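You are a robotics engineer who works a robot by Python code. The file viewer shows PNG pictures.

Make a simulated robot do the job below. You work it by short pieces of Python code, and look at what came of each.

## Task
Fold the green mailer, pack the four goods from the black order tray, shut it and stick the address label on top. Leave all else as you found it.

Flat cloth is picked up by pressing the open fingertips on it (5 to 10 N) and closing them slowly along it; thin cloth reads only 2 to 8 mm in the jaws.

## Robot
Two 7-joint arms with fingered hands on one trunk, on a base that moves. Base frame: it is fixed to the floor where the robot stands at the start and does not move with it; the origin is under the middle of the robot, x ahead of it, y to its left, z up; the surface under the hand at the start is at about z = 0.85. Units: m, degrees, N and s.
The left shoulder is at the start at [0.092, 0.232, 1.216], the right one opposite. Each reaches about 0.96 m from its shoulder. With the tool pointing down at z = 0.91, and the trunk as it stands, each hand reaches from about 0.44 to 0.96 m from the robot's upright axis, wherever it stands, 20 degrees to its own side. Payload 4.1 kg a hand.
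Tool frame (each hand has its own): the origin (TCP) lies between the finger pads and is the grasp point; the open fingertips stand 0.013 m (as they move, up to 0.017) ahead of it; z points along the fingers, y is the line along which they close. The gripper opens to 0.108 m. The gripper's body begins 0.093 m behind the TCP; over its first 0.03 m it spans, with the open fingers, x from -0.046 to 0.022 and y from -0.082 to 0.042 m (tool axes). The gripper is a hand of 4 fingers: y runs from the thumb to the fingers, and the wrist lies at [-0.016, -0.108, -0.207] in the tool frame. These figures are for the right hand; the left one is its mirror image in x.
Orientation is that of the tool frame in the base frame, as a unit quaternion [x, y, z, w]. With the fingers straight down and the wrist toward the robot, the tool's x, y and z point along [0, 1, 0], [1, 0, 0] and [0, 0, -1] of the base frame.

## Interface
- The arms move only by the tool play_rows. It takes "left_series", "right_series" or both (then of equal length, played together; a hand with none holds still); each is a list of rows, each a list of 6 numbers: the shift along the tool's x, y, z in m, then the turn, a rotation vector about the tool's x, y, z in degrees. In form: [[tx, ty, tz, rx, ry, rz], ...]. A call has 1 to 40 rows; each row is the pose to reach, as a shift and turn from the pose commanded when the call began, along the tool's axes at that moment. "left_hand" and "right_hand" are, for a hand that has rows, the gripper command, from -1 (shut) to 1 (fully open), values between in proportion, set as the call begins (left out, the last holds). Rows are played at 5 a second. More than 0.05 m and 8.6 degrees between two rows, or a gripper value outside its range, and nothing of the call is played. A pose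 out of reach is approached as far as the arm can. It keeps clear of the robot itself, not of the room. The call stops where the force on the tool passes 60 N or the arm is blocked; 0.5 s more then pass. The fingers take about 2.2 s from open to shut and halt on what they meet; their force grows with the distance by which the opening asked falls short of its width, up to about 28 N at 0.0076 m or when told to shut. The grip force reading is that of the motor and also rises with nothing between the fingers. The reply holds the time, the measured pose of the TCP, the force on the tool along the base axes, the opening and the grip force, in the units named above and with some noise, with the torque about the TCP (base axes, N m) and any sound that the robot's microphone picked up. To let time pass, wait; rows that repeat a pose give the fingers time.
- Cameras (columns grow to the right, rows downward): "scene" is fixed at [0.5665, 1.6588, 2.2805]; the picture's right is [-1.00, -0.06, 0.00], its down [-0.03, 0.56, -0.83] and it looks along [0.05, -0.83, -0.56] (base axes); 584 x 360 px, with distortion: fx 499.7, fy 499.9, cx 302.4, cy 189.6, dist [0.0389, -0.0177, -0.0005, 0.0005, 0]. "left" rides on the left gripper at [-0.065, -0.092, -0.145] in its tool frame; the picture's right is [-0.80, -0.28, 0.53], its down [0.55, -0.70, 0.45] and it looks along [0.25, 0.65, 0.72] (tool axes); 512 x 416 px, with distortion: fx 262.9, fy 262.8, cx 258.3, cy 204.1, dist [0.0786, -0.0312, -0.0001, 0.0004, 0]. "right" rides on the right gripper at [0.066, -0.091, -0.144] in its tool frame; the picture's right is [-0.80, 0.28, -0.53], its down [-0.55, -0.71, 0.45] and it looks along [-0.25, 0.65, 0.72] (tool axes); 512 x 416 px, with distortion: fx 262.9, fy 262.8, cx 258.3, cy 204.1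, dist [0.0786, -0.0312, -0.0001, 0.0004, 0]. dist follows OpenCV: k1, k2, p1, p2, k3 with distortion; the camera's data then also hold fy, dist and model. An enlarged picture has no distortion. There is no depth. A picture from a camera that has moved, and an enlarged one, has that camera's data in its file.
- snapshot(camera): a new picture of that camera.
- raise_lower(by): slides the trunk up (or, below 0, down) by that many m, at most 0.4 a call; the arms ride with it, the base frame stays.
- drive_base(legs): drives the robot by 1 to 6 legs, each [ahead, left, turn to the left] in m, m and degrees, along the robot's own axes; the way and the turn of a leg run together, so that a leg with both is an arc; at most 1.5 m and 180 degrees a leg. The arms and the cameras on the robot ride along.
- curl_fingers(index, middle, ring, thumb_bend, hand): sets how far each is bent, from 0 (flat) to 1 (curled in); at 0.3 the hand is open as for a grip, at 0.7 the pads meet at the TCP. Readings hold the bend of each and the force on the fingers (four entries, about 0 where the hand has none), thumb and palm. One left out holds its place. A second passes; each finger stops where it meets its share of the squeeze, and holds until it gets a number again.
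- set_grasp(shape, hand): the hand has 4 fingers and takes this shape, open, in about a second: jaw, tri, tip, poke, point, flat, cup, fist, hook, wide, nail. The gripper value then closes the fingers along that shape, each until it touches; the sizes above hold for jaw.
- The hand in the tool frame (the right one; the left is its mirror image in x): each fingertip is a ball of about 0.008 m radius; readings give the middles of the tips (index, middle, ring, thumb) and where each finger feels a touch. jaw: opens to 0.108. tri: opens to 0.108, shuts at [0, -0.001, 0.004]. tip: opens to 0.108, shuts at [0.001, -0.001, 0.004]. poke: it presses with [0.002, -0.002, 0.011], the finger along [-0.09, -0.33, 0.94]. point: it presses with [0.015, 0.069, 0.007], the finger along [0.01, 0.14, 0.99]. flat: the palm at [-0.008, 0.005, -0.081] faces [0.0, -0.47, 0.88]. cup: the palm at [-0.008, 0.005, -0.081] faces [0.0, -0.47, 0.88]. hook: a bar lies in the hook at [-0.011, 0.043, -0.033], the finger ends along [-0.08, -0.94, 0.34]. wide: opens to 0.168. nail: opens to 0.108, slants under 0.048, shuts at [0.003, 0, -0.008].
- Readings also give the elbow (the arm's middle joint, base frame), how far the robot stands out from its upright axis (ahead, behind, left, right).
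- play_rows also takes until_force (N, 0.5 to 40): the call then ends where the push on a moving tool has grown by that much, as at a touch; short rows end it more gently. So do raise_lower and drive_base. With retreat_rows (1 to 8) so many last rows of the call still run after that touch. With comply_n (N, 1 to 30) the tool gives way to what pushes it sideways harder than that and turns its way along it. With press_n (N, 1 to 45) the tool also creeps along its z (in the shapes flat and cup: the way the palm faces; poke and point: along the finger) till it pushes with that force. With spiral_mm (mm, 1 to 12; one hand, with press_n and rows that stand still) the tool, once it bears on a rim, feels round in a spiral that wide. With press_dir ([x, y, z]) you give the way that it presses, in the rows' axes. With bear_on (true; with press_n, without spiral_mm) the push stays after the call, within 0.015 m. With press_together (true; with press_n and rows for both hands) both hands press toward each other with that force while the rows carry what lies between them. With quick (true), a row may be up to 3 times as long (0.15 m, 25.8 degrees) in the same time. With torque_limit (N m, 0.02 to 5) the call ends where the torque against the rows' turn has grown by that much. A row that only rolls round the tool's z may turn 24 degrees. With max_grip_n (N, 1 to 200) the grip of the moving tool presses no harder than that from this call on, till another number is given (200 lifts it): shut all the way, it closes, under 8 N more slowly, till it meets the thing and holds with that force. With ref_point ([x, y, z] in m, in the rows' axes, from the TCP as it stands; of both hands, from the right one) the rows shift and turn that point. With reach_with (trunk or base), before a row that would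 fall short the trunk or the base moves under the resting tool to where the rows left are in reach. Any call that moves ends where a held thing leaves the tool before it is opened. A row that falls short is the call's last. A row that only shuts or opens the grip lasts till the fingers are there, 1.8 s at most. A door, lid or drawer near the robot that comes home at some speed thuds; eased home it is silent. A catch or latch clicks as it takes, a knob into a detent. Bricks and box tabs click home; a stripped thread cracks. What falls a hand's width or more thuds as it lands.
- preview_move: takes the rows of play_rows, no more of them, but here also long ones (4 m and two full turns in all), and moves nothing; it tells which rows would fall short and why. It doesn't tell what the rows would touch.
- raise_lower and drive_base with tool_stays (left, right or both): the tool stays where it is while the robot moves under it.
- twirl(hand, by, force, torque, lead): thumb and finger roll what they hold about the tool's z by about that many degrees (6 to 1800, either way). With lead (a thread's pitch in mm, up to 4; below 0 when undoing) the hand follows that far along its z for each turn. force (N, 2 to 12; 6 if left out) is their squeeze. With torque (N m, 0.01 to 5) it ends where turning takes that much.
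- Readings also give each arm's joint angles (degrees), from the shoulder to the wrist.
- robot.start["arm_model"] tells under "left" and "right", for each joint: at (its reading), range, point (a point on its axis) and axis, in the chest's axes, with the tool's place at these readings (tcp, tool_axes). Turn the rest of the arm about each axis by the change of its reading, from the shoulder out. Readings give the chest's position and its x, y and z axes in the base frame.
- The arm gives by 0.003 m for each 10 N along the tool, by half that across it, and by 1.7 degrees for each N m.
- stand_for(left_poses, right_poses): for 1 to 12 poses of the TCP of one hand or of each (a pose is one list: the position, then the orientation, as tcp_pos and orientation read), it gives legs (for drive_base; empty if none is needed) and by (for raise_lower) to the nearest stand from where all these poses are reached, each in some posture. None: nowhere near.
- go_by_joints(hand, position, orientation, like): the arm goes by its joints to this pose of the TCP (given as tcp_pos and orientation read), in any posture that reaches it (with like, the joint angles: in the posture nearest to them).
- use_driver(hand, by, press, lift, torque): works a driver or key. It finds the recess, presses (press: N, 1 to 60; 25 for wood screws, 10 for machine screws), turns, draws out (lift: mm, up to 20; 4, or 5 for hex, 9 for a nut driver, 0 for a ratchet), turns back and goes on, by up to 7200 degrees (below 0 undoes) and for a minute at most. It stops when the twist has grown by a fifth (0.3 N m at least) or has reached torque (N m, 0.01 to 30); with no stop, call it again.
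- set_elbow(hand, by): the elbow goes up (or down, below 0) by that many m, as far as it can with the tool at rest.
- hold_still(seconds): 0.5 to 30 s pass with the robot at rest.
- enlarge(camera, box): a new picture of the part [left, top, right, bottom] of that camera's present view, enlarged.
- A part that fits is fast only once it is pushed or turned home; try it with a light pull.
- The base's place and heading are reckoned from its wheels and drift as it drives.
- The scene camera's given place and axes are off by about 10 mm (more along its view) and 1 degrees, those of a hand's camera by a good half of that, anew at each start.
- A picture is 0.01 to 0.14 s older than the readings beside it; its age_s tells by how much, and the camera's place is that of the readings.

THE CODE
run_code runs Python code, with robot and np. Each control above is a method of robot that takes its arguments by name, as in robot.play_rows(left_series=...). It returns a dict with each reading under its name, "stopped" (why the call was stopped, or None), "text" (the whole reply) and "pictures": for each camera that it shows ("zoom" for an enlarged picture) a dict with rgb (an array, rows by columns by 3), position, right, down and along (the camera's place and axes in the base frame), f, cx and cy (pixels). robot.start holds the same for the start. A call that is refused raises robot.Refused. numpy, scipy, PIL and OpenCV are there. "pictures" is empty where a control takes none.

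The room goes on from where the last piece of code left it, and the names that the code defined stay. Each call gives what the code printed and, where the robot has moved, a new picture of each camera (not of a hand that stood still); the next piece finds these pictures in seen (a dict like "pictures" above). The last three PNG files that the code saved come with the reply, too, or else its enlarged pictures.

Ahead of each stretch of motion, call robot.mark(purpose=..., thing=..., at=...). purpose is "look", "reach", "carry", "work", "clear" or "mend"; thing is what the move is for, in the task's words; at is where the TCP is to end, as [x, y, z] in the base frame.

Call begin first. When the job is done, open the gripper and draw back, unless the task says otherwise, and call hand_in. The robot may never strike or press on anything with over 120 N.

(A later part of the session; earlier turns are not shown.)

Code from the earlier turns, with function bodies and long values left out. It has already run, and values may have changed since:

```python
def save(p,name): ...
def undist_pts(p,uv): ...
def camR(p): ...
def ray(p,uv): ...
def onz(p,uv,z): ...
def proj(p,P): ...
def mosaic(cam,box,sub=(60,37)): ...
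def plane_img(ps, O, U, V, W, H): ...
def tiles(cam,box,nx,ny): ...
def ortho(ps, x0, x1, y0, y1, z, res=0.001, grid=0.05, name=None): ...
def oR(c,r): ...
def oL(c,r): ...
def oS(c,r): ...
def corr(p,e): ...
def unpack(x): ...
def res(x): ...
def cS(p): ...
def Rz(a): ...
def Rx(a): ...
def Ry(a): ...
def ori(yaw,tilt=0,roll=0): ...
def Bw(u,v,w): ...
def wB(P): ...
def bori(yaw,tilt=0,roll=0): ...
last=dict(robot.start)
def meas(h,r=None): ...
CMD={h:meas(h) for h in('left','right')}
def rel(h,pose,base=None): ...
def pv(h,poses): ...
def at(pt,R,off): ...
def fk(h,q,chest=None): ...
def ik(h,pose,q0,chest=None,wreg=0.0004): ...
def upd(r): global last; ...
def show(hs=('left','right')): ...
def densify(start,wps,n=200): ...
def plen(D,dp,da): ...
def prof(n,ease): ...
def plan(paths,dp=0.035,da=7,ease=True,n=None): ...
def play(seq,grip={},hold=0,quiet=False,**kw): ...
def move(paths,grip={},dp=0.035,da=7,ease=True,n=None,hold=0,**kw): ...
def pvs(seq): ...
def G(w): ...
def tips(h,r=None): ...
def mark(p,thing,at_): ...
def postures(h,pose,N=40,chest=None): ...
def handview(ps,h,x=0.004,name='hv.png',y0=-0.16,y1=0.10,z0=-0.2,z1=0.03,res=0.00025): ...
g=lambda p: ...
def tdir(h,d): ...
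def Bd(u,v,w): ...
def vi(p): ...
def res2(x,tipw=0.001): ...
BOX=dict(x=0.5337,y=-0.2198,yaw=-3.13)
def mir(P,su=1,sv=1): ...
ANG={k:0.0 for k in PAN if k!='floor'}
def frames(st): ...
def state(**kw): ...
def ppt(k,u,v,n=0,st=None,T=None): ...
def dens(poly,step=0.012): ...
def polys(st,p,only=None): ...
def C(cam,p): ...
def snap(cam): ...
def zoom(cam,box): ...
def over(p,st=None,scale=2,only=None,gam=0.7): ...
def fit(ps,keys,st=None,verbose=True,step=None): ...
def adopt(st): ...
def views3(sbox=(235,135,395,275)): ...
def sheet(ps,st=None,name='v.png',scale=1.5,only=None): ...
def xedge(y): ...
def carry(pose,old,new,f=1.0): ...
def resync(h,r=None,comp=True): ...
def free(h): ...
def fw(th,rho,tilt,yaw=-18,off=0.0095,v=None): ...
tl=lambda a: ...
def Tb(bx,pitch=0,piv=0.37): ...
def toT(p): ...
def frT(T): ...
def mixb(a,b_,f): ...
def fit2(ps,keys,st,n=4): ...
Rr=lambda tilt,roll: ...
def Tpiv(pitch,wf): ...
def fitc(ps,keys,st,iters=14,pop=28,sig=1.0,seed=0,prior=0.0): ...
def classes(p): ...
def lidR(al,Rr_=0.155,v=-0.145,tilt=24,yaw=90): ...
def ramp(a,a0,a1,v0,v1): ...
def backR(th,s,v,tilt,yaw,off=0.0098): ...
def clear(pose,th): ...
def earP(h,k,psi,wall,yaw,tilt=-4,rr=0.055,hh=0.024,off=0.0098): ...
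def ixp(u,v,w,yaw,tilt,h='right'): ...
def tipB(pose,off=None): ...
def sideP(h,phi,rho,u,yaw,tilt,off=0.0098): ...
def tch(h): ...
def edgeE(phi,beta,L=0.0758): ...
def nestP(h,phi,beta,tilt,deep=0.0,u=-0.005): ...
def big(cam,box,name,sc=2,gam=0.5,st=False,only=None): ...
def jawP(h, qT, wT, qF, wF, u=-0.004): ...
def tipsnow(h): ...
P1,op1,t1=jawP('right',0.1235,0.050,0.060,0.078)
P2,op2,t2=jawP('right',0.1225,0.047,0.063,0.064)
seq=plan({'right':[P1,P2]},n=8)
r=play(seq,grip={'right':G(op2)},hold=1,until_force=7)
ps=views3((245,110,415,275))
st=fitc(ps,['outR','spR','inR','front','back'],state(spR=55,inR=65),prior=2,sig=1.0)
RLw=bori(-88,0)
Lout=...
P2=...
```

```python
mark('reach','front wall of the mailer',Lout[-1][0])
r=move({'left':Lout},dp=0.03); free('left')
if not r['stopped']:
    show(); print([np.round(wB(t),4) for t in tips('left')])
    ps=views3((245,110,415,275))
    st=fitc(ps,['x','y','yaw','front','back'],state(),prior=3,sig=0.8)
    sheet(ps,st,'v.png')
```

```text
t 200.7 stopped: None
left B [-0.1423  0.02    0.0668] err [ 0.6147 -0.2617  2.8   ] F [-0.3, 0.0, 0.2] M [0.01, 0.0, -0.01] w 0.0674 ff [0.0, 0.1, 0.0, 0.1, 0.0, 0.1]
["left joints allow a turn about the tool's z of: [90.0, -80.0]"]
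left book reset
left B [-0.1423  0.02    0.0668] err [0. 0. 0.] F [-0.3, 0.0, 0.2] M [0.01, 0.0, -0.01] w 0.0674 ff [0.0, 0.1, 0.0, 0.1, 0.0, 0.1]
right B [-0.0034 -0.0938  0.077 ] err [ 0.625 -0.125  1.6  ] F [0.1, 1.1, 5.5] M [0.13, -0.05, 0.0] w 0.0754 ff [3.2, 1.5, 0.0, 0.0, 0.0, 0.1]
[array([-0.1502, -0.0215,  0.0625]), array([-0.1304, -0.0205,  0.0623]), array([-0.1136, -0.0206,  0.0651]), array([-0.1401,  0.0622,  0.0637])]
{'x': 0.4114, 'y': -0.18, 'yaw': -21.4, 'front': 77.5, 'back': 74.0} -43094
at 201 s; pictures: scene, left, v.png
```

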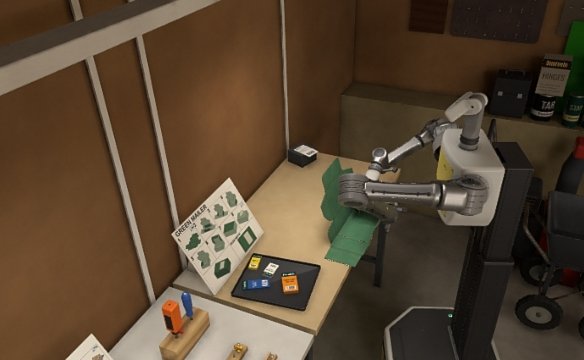

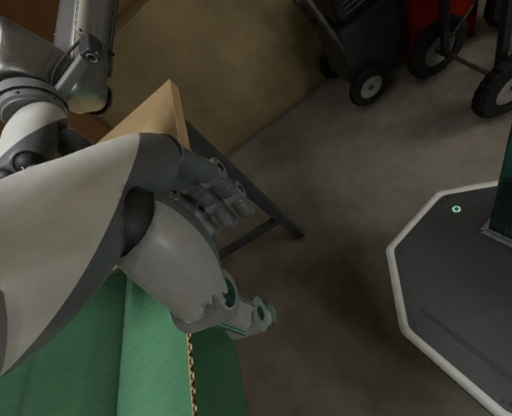

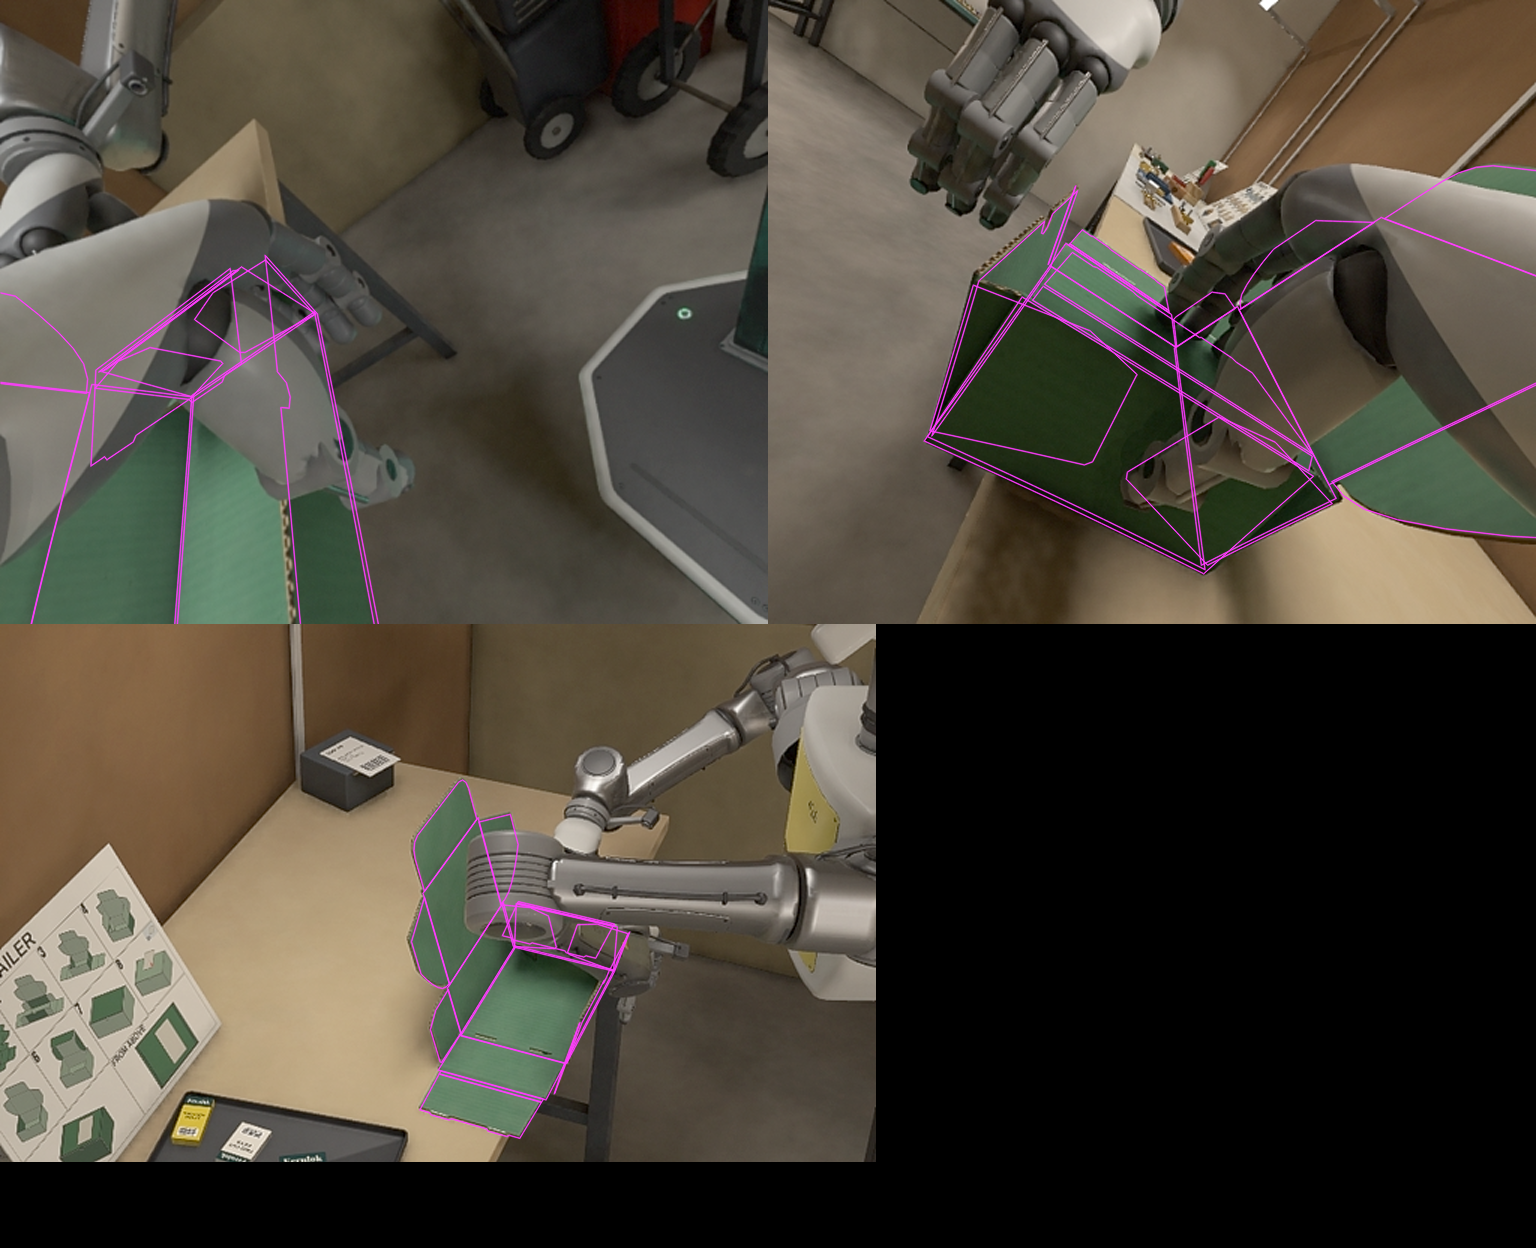

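```python
print(proj(ps[1],tips('left'))*1.5+[768,0], proj(ps[1],Bw(-0.094,-0.02,0.076))*1.5+[768,0])
P=(Bw(-0.111,0.02,0.063),RLw)
mark('work','front wall of the mailer',P[0])
r=move({'left':[P]},dp=0.009)
show(); print([np.round(wB(t),4) for t in tips('left')],tch('left'))
ps=views3((245,110,415,275))
st=fitc(ps,['x','y','yaw','front','back'],state(front=87),prior=3,sig=0.8)
sheet(ps,st,'v.png')
```

```text
[[924.3249 177.6619]
 [960.7475 201.047 ]
 [991.7529 215.8688]
 [998.3667 172.4696]] [[1033.2064  221.2155]]
t 202.5 stopped: None
left B [-0.1107  0.0207  0.0609] err [ 0.5312  0.492  -2.1   ] F [-2.7, 0.9, 2.0] M [-0.1, -0.07, -0.11] w 0.067 ff [0.1, 0.1, 2.7, 0.0, 0.1, 0.0]
["left joints allow a turn about the tool's z of: [90.0, -130.0]"]
left B [-0.1107  0.0207  0.0609] err [ 0.5312  0.492  -2.1   ] F [-2.7, 0.9, 2.0] M [-0.1, -0.07, -0.11] w 0.067 ff [0.1, 0.1, 2.7, 0.0, 0.1, 0.0]
right B [-0.0025 -0.0936  0.077 ] err [ 1.525 -0.225  1.6  ] F [-0.1, -1.5, 7.3] M [0.19, -0.08, -0.05] w 0.0727 ff [1.8, 4.5, 0.0, 0.1, 0.0, 0.0]
[array([-0.1189, -0.0207,  0.0568]), array([-0.0991, -0.02  ,  0.0567]), array([-0.0827, -0.0205,  0.0613]), array([-0.108 ,  0.0628,  0.0576])] [None, None, [0.0347, 0.0529, -0.0177], None]
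{'x': 0.4151, 'y': -0.1795, 'yaw': -21.8, 'front': 88.4, 'back': 73.3} -47987
at 203 s; pictures: scene, left, v.png
```

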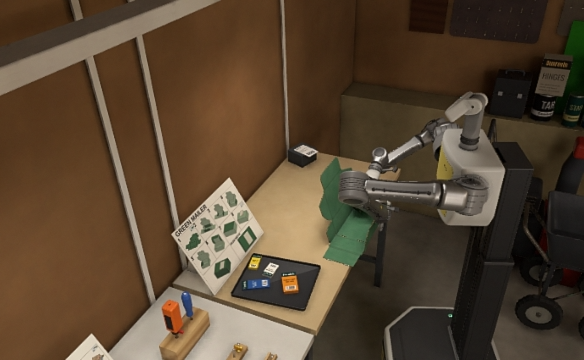

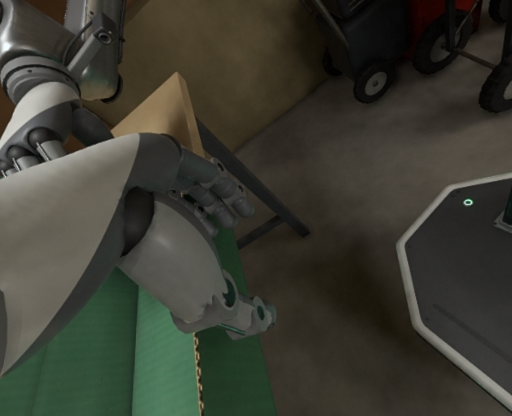

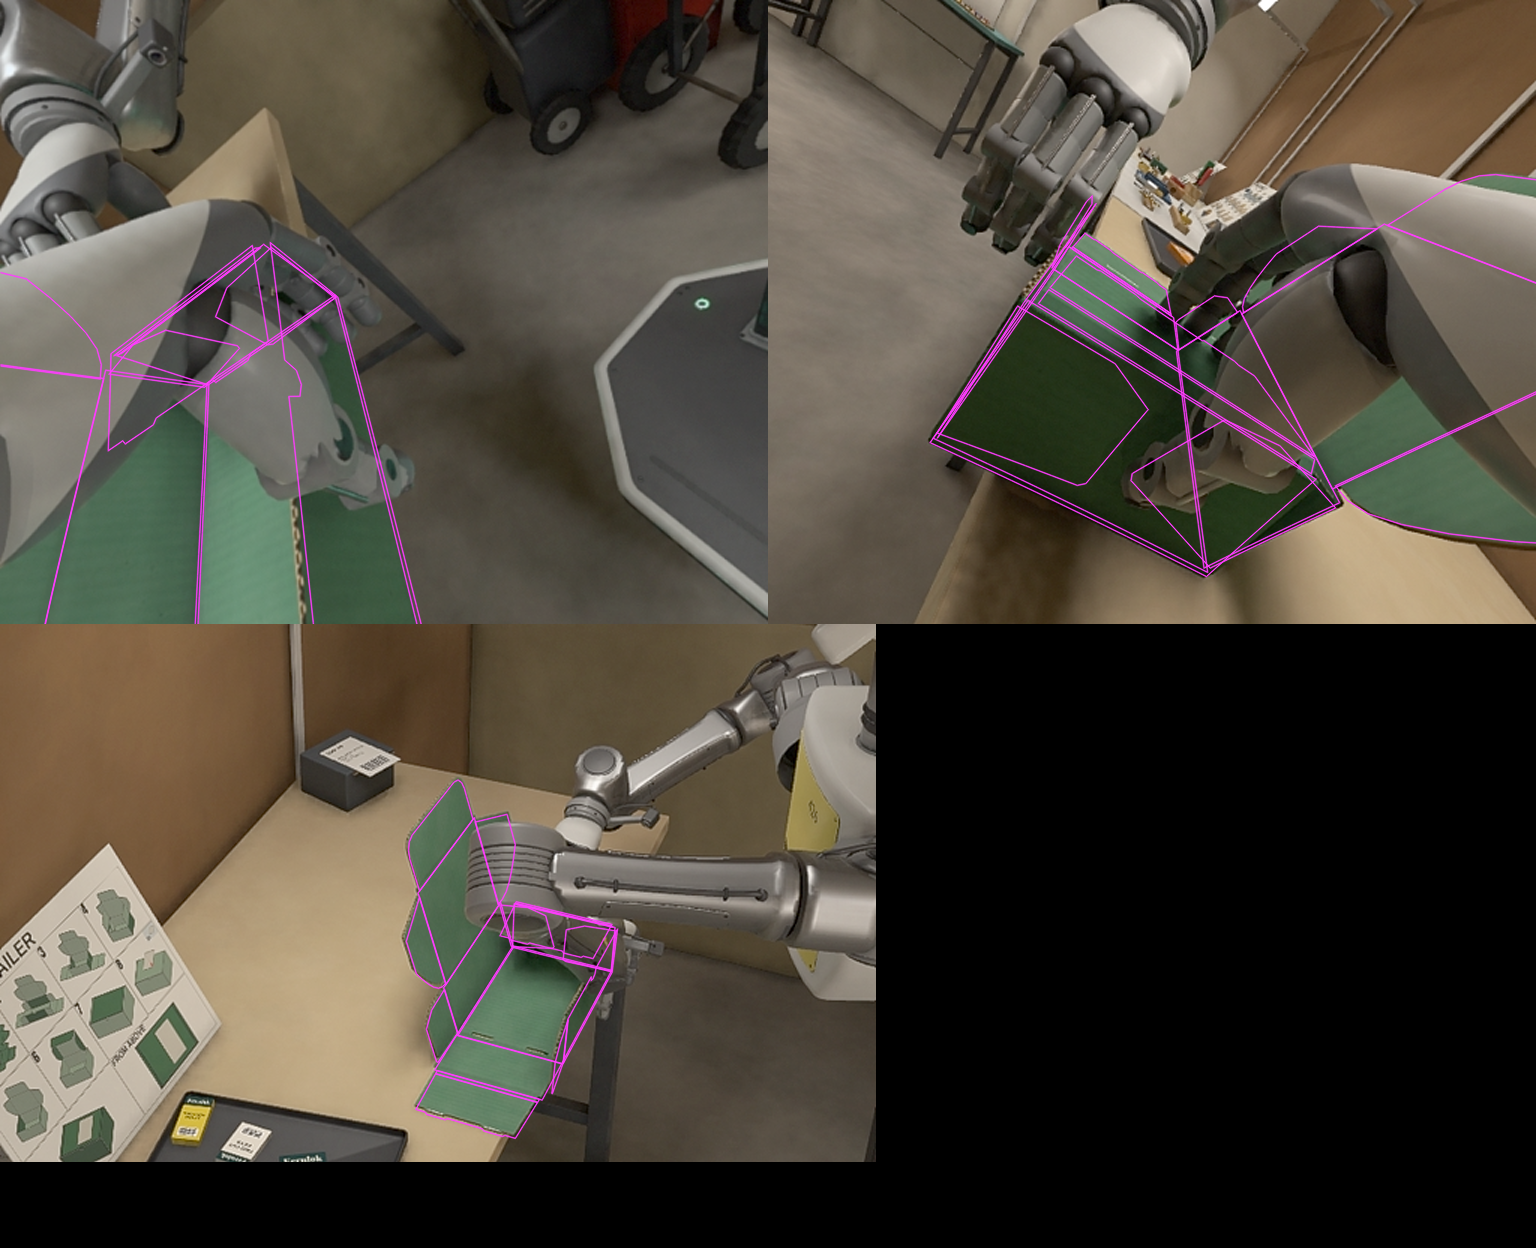

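```python
BOX.update(x=0.4145,y=-0.1805,yaw=-21.8); ANG.update(front=81,back=73.5)
LIX=np.array([-0.0094,0.0404,0.0037])
def lF(u,v,w,yaw=-88,tilt=25): return at(Bw(u,v,w),bori(yaw,tilt),LIX)
Lgo=[lF(-0.142,-0.012,0.085,-88,3),lF(-0.10,0.02,0.20,-88,14),lF(0.04,0.045,0.308,-88,24),lF(0.165,0.045,0.315),lF(0.19,0.045,0.295),lF(0.186,0.045,0.262)]
print(pvs(plan({'left':Lgo+[lF(0.075,0.045,0.276)]},dp=0.045)))
mark('reach','lid of the mailer',Lgo[-1][0])
r=move({'left':Lgo},dp=0.042); free('left')
show(); print([np.round(wB(t),4) for t in tips('left')],tch('left'))
ps=views3((245,110,415,275))
st=fitc(ps,['x','y','yaw','front','back'],state(),prior=3,sig=0.8)
sheet(ps,st,'v.png')
```

```text
['every row is in reach']
t 207.9 stopped: None
left B [0.1964 0.0863 0.2454] err [ 3.2133  1.7553 -2.8796] F [-0.1, -0.1, 1.0] M [0.02, 0.04, -0.01] w 0.067 ff [0.0, 0.0, 0.0, 0.0, 0.1, 0.1]
["left joints allow a turn about the tool's z of: [30.0, -220.0]"]
left book reset
left B [0.1964 0.0863 0.2454] err [0. 0. 0.] F [-0.1, -0.1, 1.0] M [0.02, 0.04, -0.01] w 0.067 ff [0.0, 0.0, 0.0, 0.0, 0.1, 0.1]
right B [-0.0064 -0.0953  0.0772] err [ 1.425 -0.125  1.8  ] F [0.1, -1.8, 7.3] M [0.23, -0.03, 0.0] w 0.0716 ff [5.2, 1.4, 0.1, 0.0, 0.0, 0.1]
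[array([0.1883, 0.047 , 0.2591]), array([0.2081, 0.0477, 0.2589]), array([0.2259, 0.0477, 0.2635]), array([0.199 , 0.1231, 0.2245])] None
{'x': 0.4146, 'y': -0.1802, 'yaw': -22.5, 'front': 90.2, 'back': 73.5} -52274
at 208 s; pictures: scene, left, v.png
```

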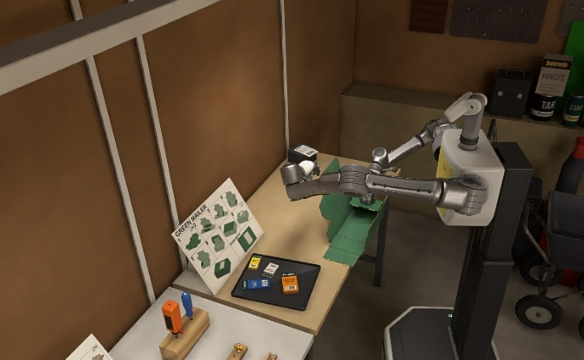

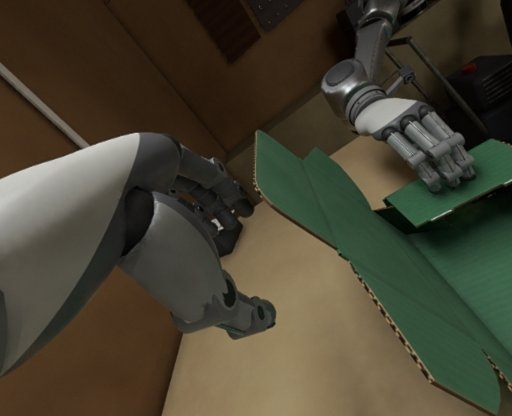

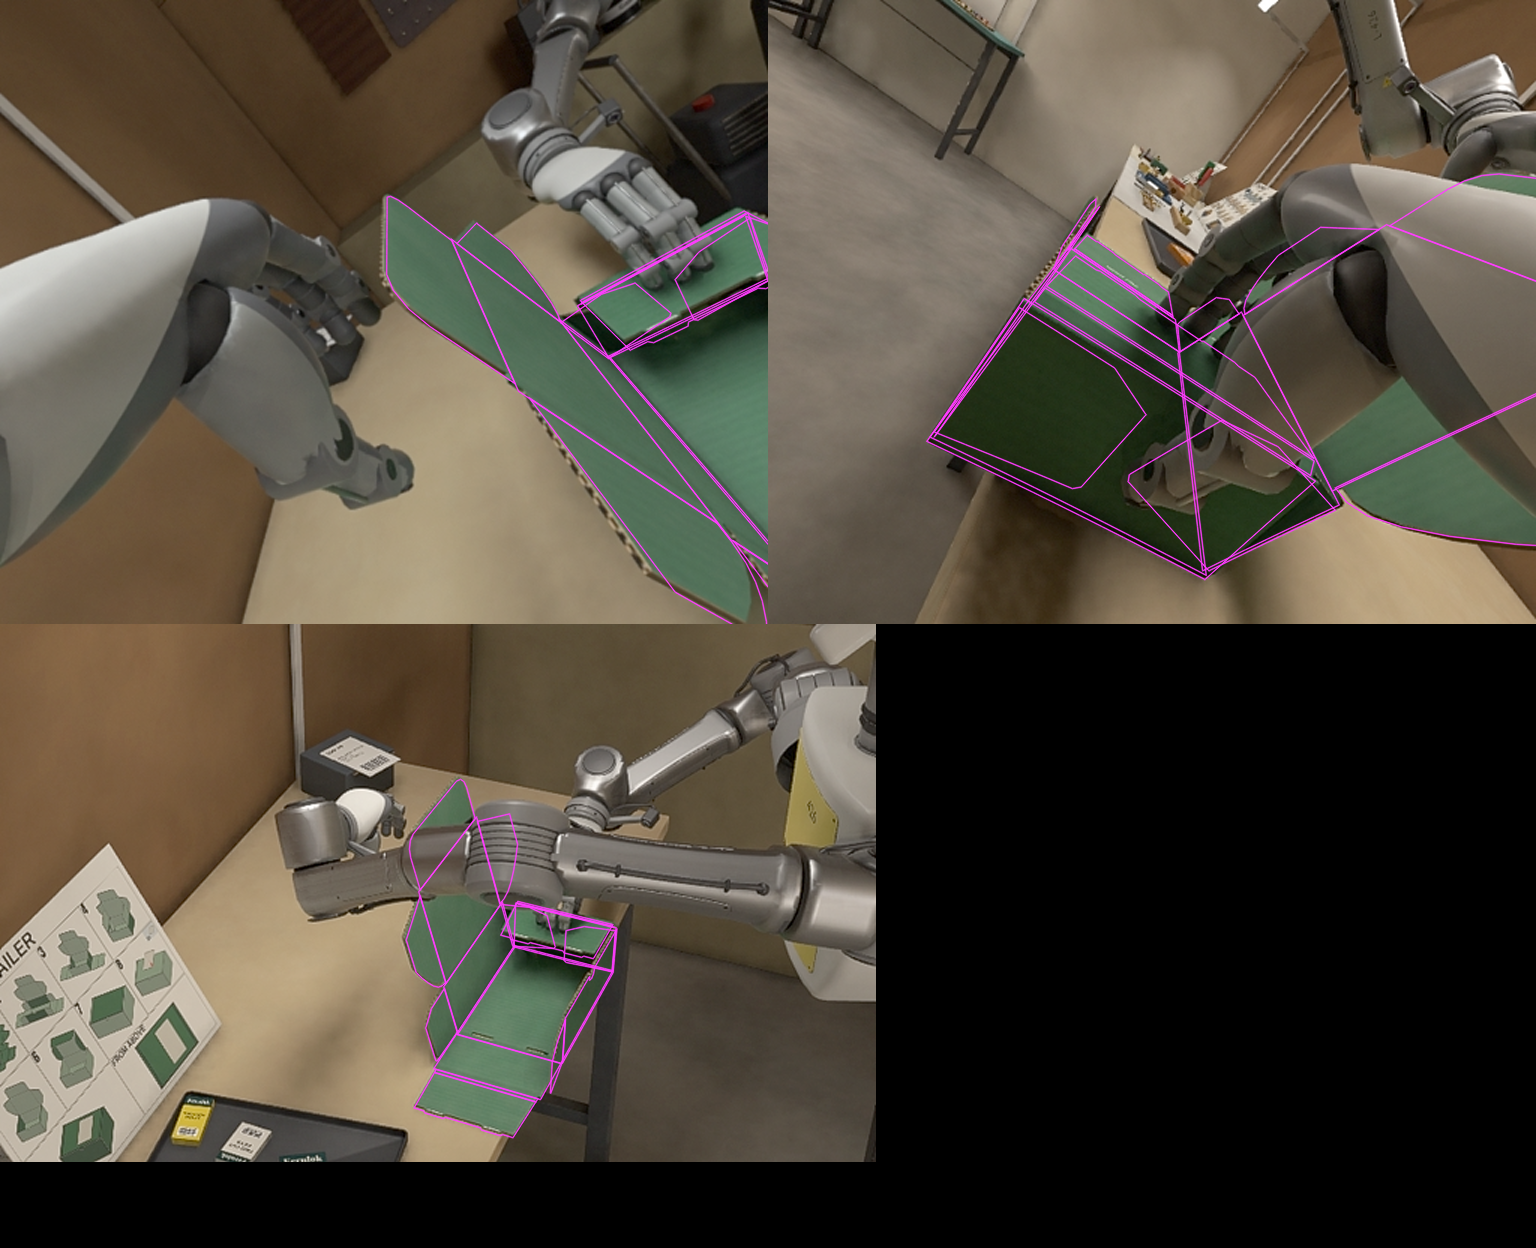

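```python
BOX.update(x=0.4146,y=-0.1803,yaw=-22.2); ANG.update(front=90)
def lidF(th,h=0.275): 
    a=np.radians(th); return lF(0.0755+h*np.cos(a)+0.0098*np.sin(a),0.045,h*np.sin(a)-0.0098*np.cos(a))
Lp=[lidF(a) for a in (73,78,83,88,91)]
p0,R0_=CMD['right']
seq=plan({'left':Lp},dp=0.012); N=len(seq['left'])
seq['right']=[(p0+np.array([0,0,0.002*min(1,(i+1)/2)]),R0_) for i in range(N)]
mark('work','back wall of the mailer',Lp[-1][0])
r=play(seq,grip={'right':G(0.056)},hold=1)
print([np.round(wB(t),4) for t in tips('right')],tch('right'),tch('left'),last['right_bend'])
ps=views3((245,110,415,275))
st=fitc(ps,['x','y','yaw','lid','tuck','back'],state(back=87,lid=2,tuck=1),prior=3,sig=0.8)
sheet(ps,st,'v.png')
```

```text
t 211.0 stopped: None
left B [0.0888 0.0816 0.2612] err [-0.5394 -1.8328 -0.2087] F [0.7, -0.1, -0.1] M [0.02, 0.01, 0.03] w 0.0683 ff [0.1, 0.0, 0.0, 0.0, 0.0, 0.0]
right B [-0.0057 -0.0956  0.0769] err [ 1.425 -0.225 -0.5  ] F [-0.1, 0.2, 2.4] M [0.02, 0.0, 0.01] w 0.058 ff [0.7, 1.0, 0.1, 0.0, 0.0, 0.1]
["left joints allow a turn about the tool's z of: [360.0, -230.0]", "right joints allow a turn about the tool's z of: [80.0, -220.0]"]
[array([-0.0144, -0.0608,  0.0899]), array([ 0.0041, -0.0595,  0.0915]), array([ 0.0212, -0.0637,  0.0947]), array([-0.0029, -0.1256,  0.0579])] [[0.009, 0.0335, 0.0101], [-0.0108, 0.038, 0.0125], None, None] None [0.48, 0.47, 0.5, 0.49]
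{'x': 0.4063, 'y': -0.1779, 'yaw': -23.0, 'lid': 4.3, 'tuck': 3.2, 'back': 85.6} -57476
at 211 s; pictures: scene, right, left, v.png
```

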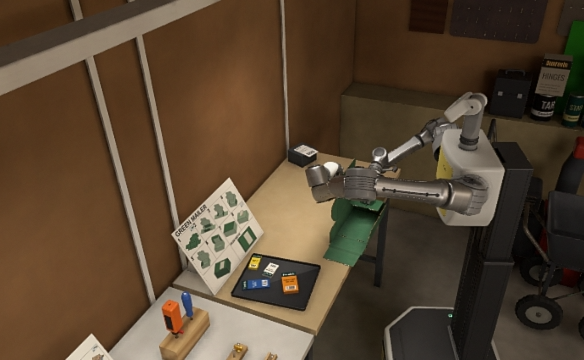

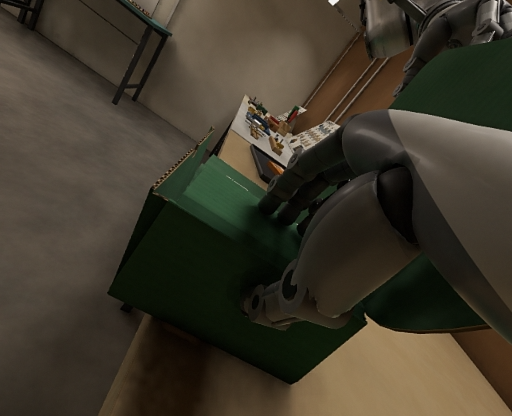

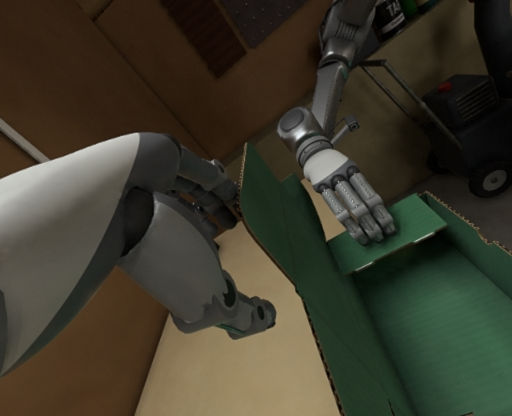

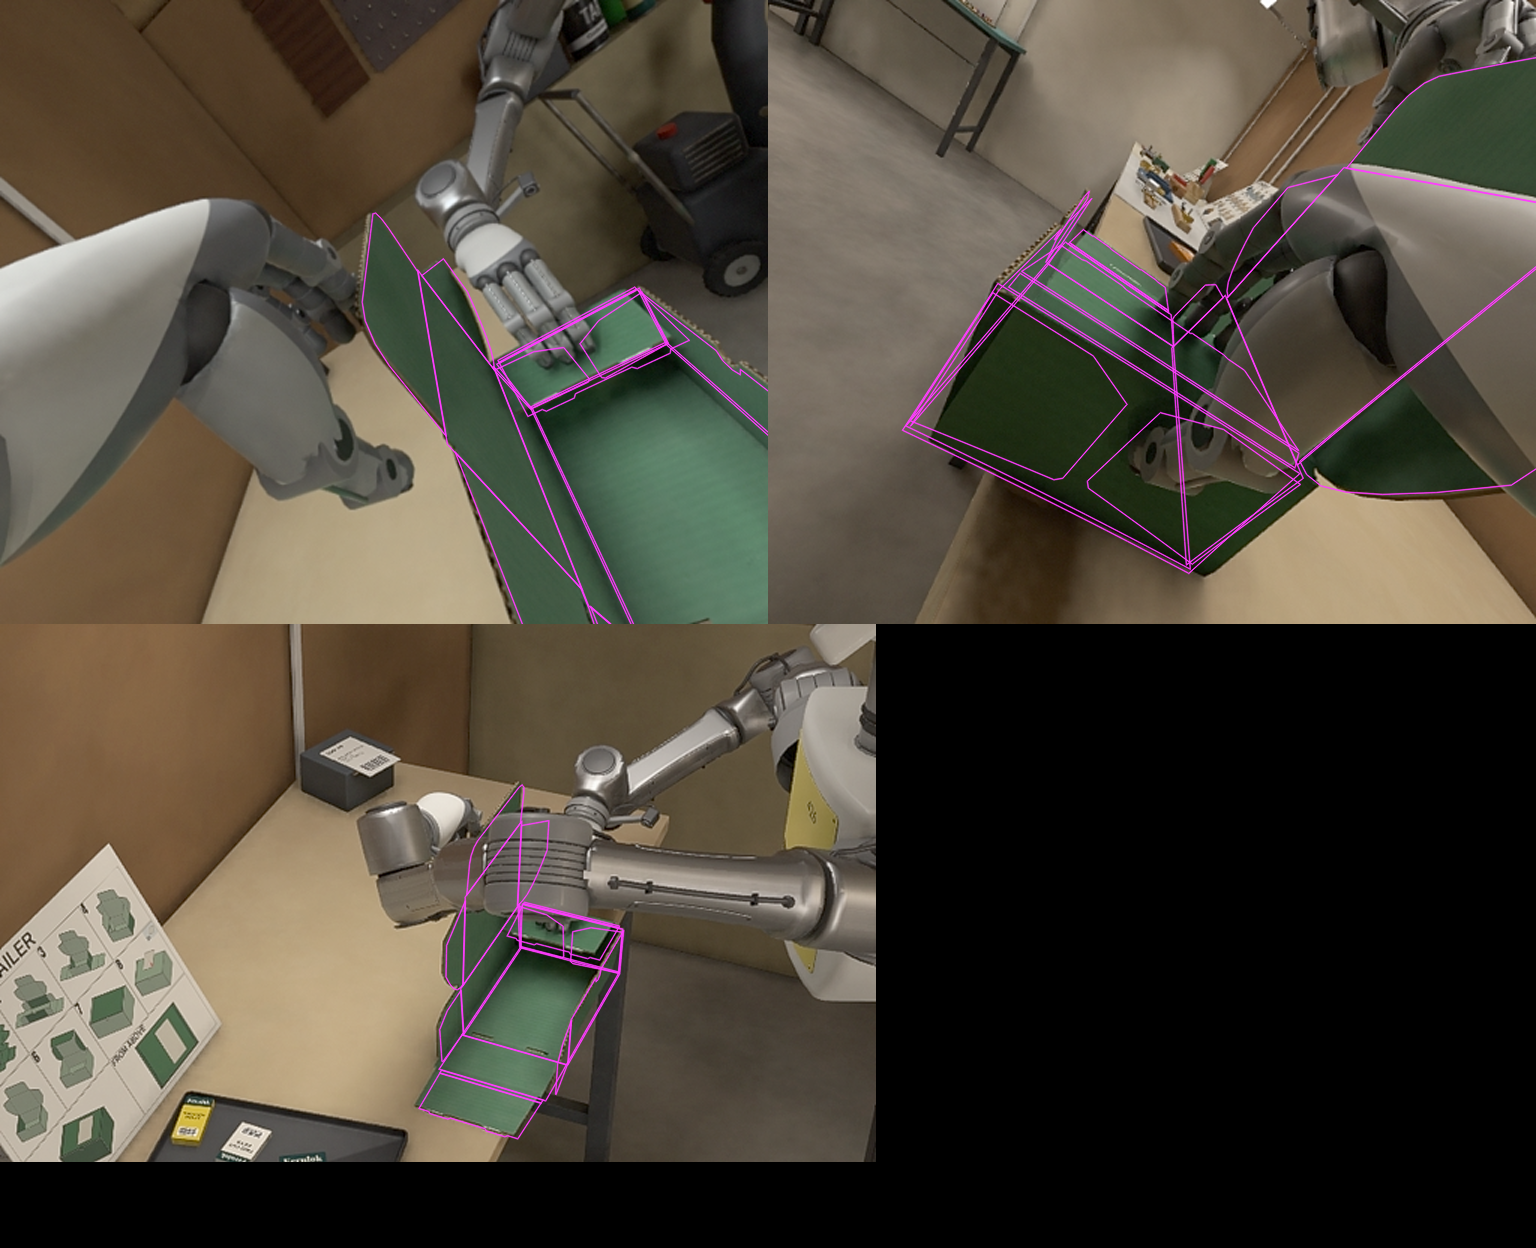

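```python
st=fitc(ps,['front','lid','tuck','back','outR'],state(front=82,back=87,lid=2,tuck=1),prior=3,sig=0.8); adopt(st)
PA,opA,tA=jawP('right',0.1262,0.050,0.054,0.060,u=-0.006); print(opA,tA,wB(PA[0]))
mark('work','right inner wall of the mailer',PA[0])
r=play(plan({'right':[PA]},n=6),hold=1,until_force=6)
print([np.round(wB(t),4) for t in tips('right')],tch('right'),last['right_bend'])
ps=views3((245,110,415,275))
st=fitc(ps,['front','back','outR','spR','inR'],state(spR=55,inR=65),prior=3,sig=0.8)
sheet(ps,st,'v.png')
```

```text
{'front': 82.2, 'lid': 2.1, 'tuck': 2.6, 'back': 89.0, 'outR': 89.1} -58361
0.05688923102900731 7.885535126032658 [-0.006  -0.0906  0.0585]
t 213.0 stopped: None
right B [-0.0054 -0.0912  0.0592] err [ 0.2801 -0.8015  0.7331] F [-0.2, -1.0, 2.1] M [0.06, -0.02, 0.01] w 0.0566 ff [0.6, 0.9, 0.1, 0.0, 0.1, 0.0]
["right joints allow a turn about the tool's z of: [10.0, -240.0]"]
[array([-0.0153, -0.0551,  0.0587]), array([ 0.0046, -0.0549,  0.0608]), array([ 0.0213, -0.0549,  0.0644]), array([-0.0026, -0.126 ,  0.0522])] [[0.0081, 0.032, 0.0098], [-0.0073, 0.0344, 0.0123], None, None] [0.49, 0.5, 0.5, 0.49]
{'front': 82.7, 'back': 88.9, 'outR': 87.2, 'spR': 56.9, 'inR': 68.2} -67897
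at 213 s; pictures: scene, right, v.png
```

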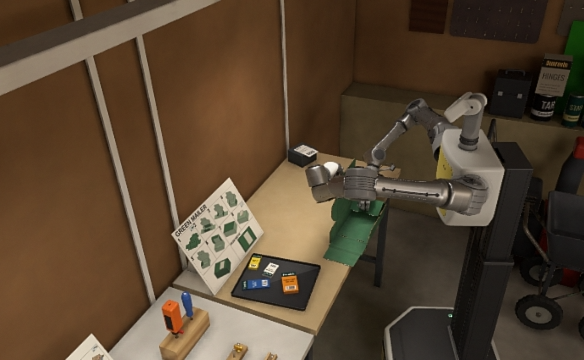

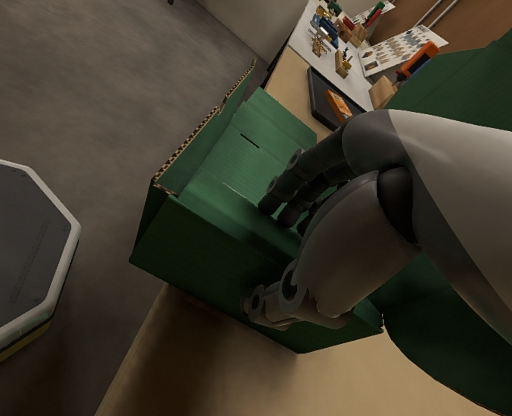

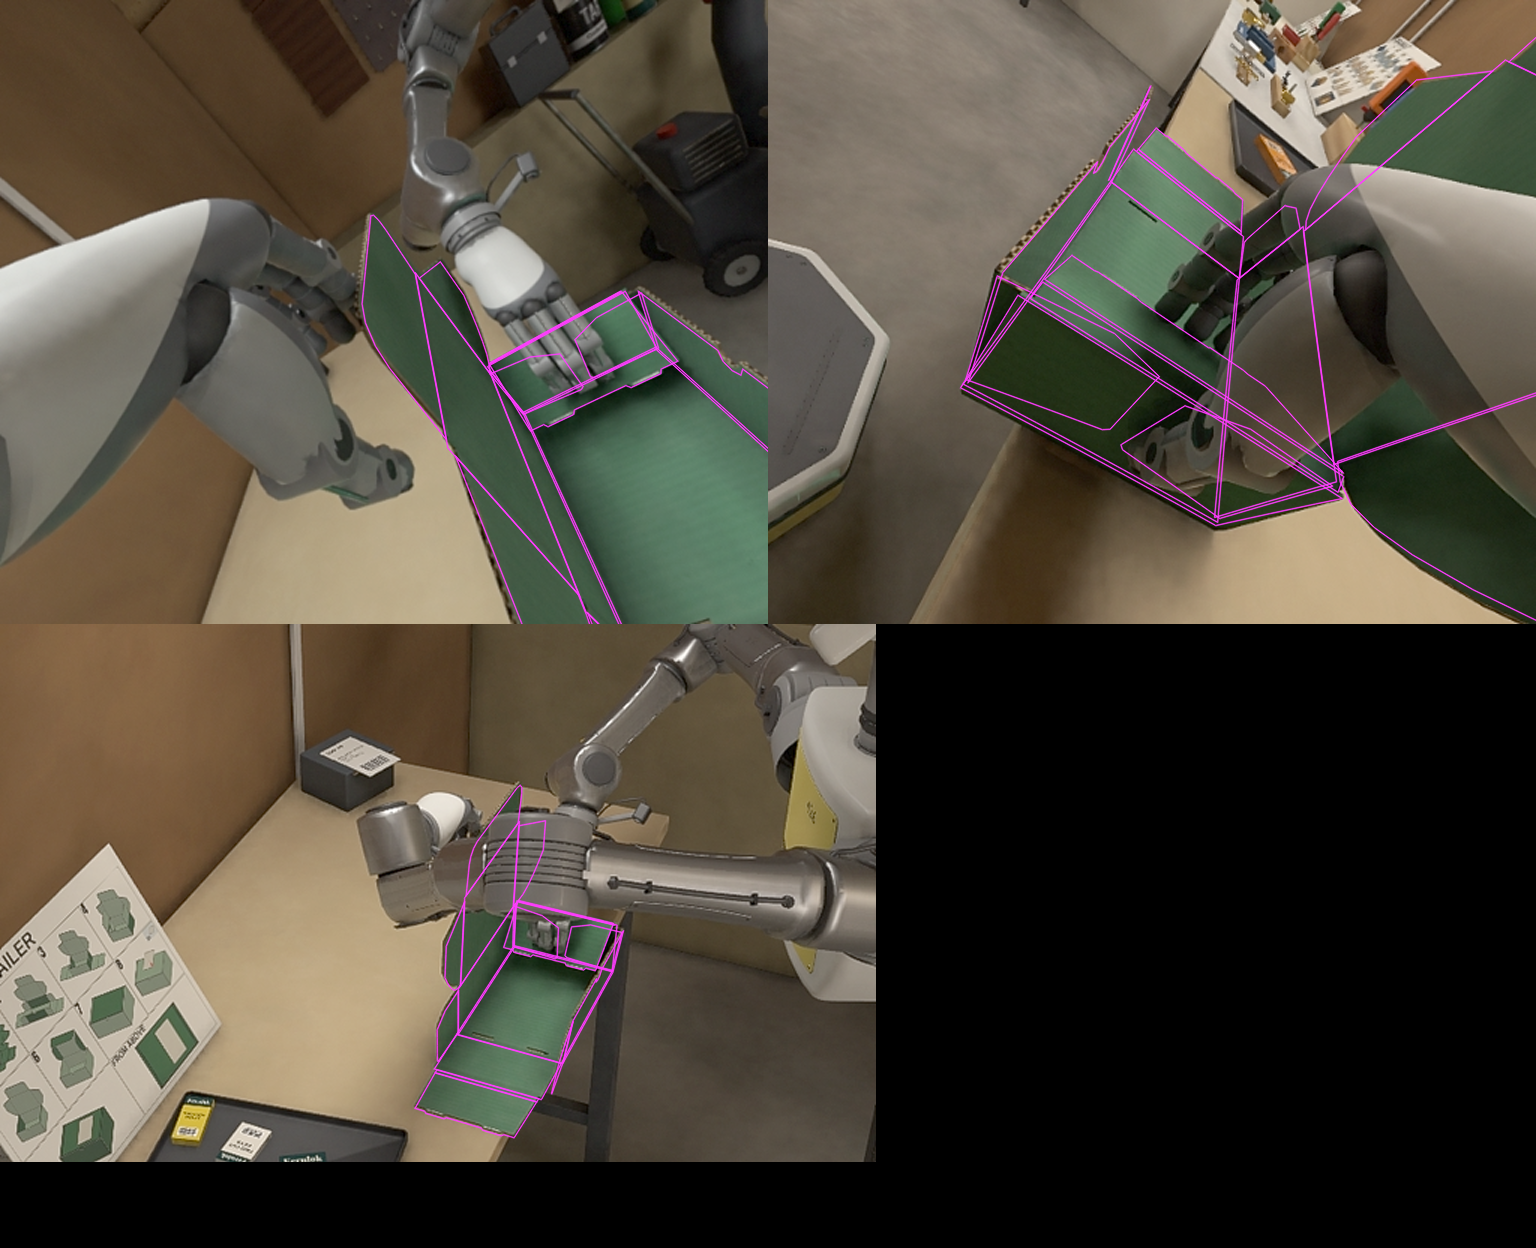

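```python
adopt(st)
rows=[jawP('right',0.1258,wT,0.1258-d*np.cos(np.radians(t)),wT+d*np.sin(np.radians(t)),u=-0.006) for wT,d,t in [(0.049,0.064,5),(0.0475,0.055,1),(0.0465,0.053,-2),(0.046,0.053,-3)]]
for P,o,t in rows: print(wB(P[0]),o,t)
r=play({'right':[x[0] for x in rows]},grip={'right':G(0.037)},hold=1,max_grip_n=12)
print([np.round(wB(t),4) for t in tips('right')],tch('right'),last['right_bend'])
ps=views3((245,110,415,275))
st=fitc(ps,['front','back','outR','x','y','yaw'],state(spR=68,inR=80),prior=3,sig=0.6)
sheet(ps,st,'v.png')
```

```text
[-0.006  -0.0942  0.0553] 0.048 5.000000000000001
[-0.006  -0.0984  0.0515] 0.039 0.9999999999999964
[-0.006  -0.0992  0.0491] 0.037 -2.0000000000000013
[-0.006  -0.0992  0.0481] 0.037 -3.000000000000004
t 215.1 stopped: None
right B [-0.0055 -0.0995  0.0471] err [ 0.3193 -0.4641 -1.0083] F [0.0, -0.6, 0.6] M [0.03, -0.01, 0.01] w 0.037 ff [3.0, 1.2, 0.2, 0.1, 5.4, 0.0]
["right joints allow a turn about the tool's z of: [10.0, -140.0]"]
[array([-0.0141, -0.073 ,  0.0419]), array([ 0.0044, -0.0728,  0.0428]), array([ 0.0216, -0.0734,  0.0453]), array([-0.0041, -0.1186,  0.0463])] [[0.0097, 0.0215, 0.0071], [-0.009, 0.0225, 0.0078], None, [-0.0015, -0.0123, 0.001]] [0.56, 0.56, 0.57, 0.59]
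{'front': 81.6, 'back': 88.9, 'outR': 89.4, 'x': 0.4165, 'y': -0.1748, 'yaw': -22.0} -74587
at 215 s; pictures: scene, right, v.png
```

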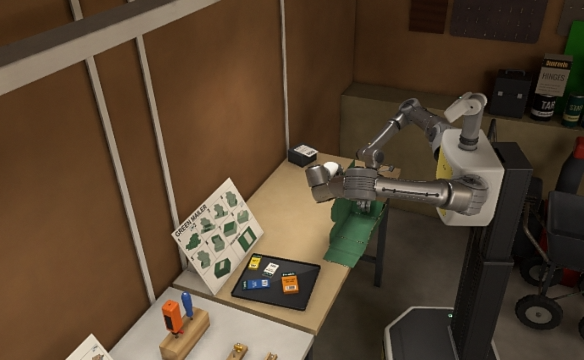

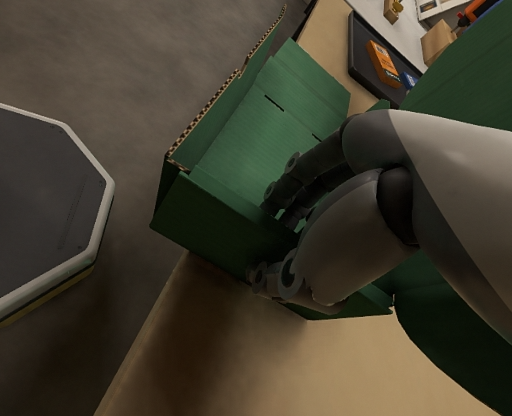

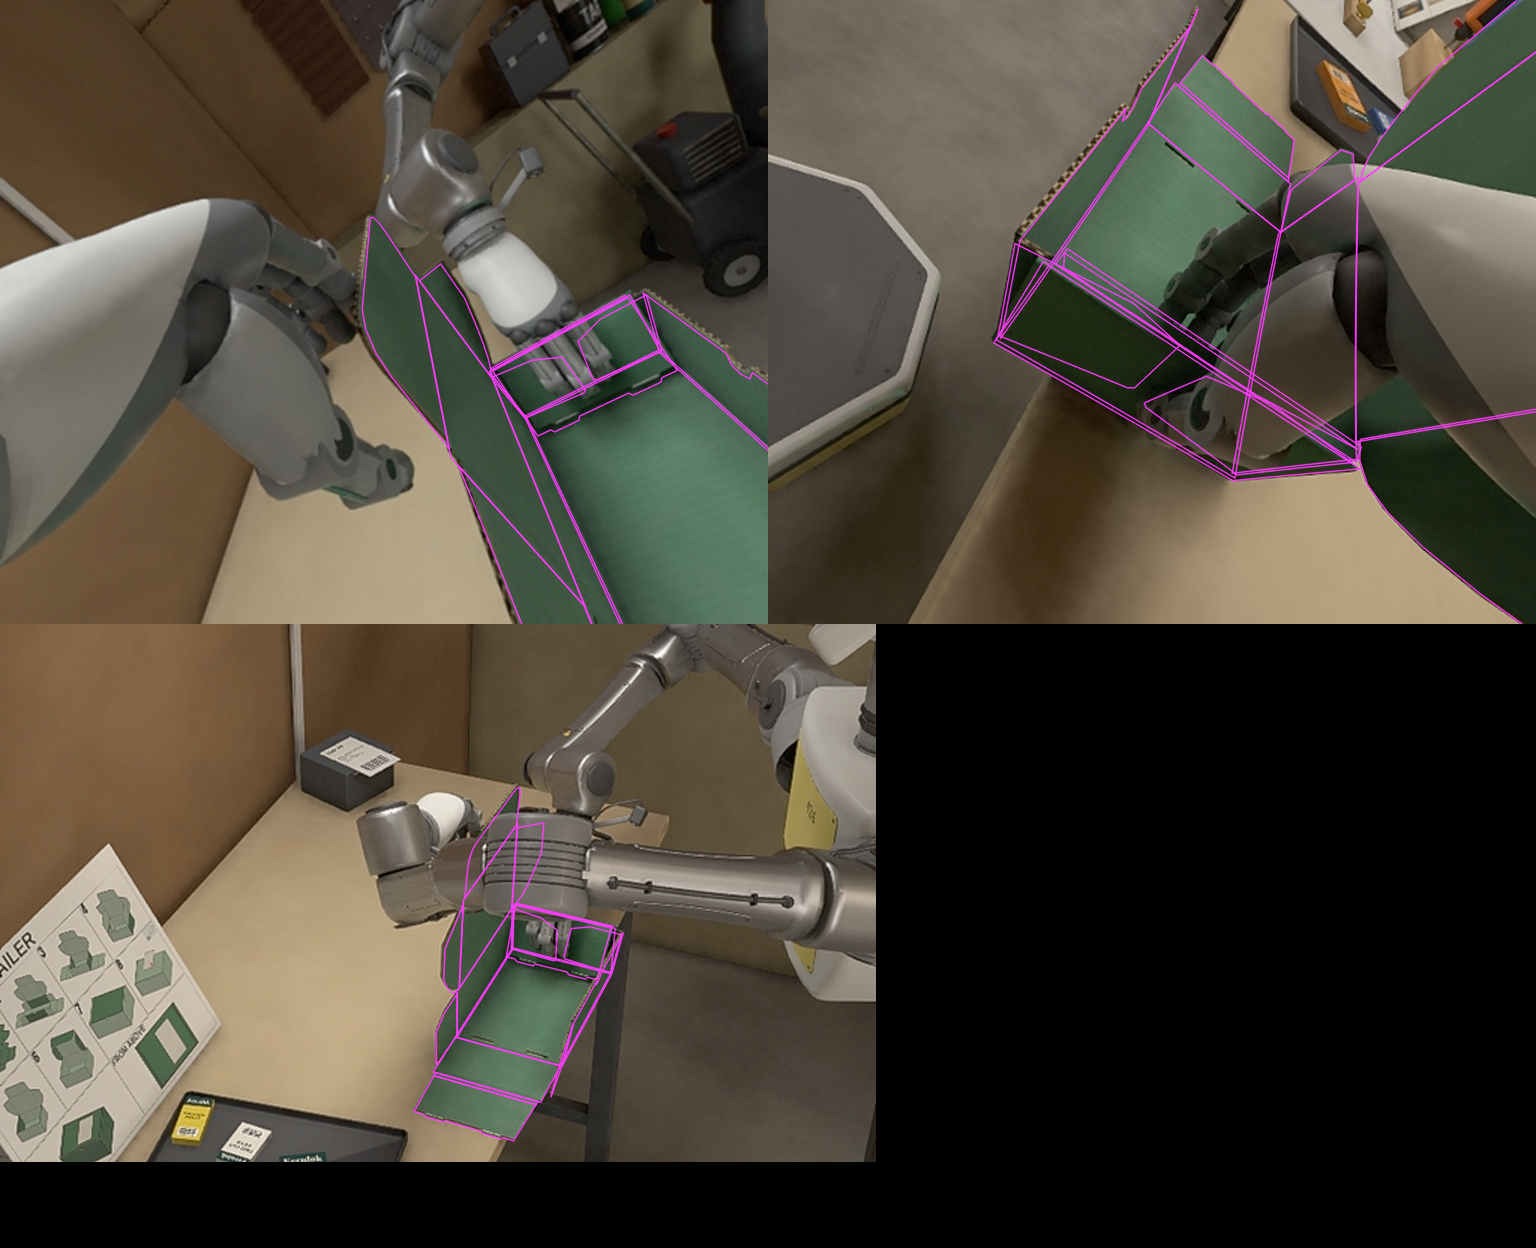

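```python
adopt(st); resync('right'); p0,R0_=CMD['right']; R1_=bori(90,0)
p1=p0+Bd(0,-0.008,0)
r=play(plan({'right':[(p1,R1_)]},n=3),grip={'right':-1},hold=5,max_grip_n=25)
print([np.round(wB(t),4) for t in tips('right')],tch('right'),last['right_bend'],last['right_finger_force'])
ps=views3((245,110,415,275))
st=fitc(ps,['front','back','outR','x','y','yaw'],state(spR=85,inR=92),prior=3,sig=0.6)
sheet(ps,st,'v.png')
za=big('left',(310,170,470,300),'a.png')
```

```text
t 217.2 stopped: None
right B [-0.0052 -0.1131  0.048 ] err [ 0.4936 -0.0812  0.9   ] F [-0.5, 0.3, 0.0] M [0.01, -0.03, 0.03] w 0.0252 ff [9.7, 5.9, 1.7, 0.0, 19.8, 0.1]
["right joints allow a turn about the tool's z of: [20.0, -250.0]"]
[array([-0.0136, -0.0912,  0.0444]), array([ 0.0047, -0.0905,  0.0442]), array([ 0.0231, -0.0915,  0.0492]), array([-0.0057, -0.1273,  0.0456])] [[0.0087, 0.0186, 0.0057], [-0.0078, 0.0177, 0.0078], [-0.0281, 0.0161, 0.0024], [-0.0005, -0.0092, 0.0017]] [0.59, 0.59, 0.61, 0.63] 24.7
{'front': 83.7, 'back': 87.9, 'outR': 88.5, 'x': 0.4109, 'y': -0.1764, 'yaw': -21.9} -72638
at 217 s; pictures: scene, right, v.png, a.png
```

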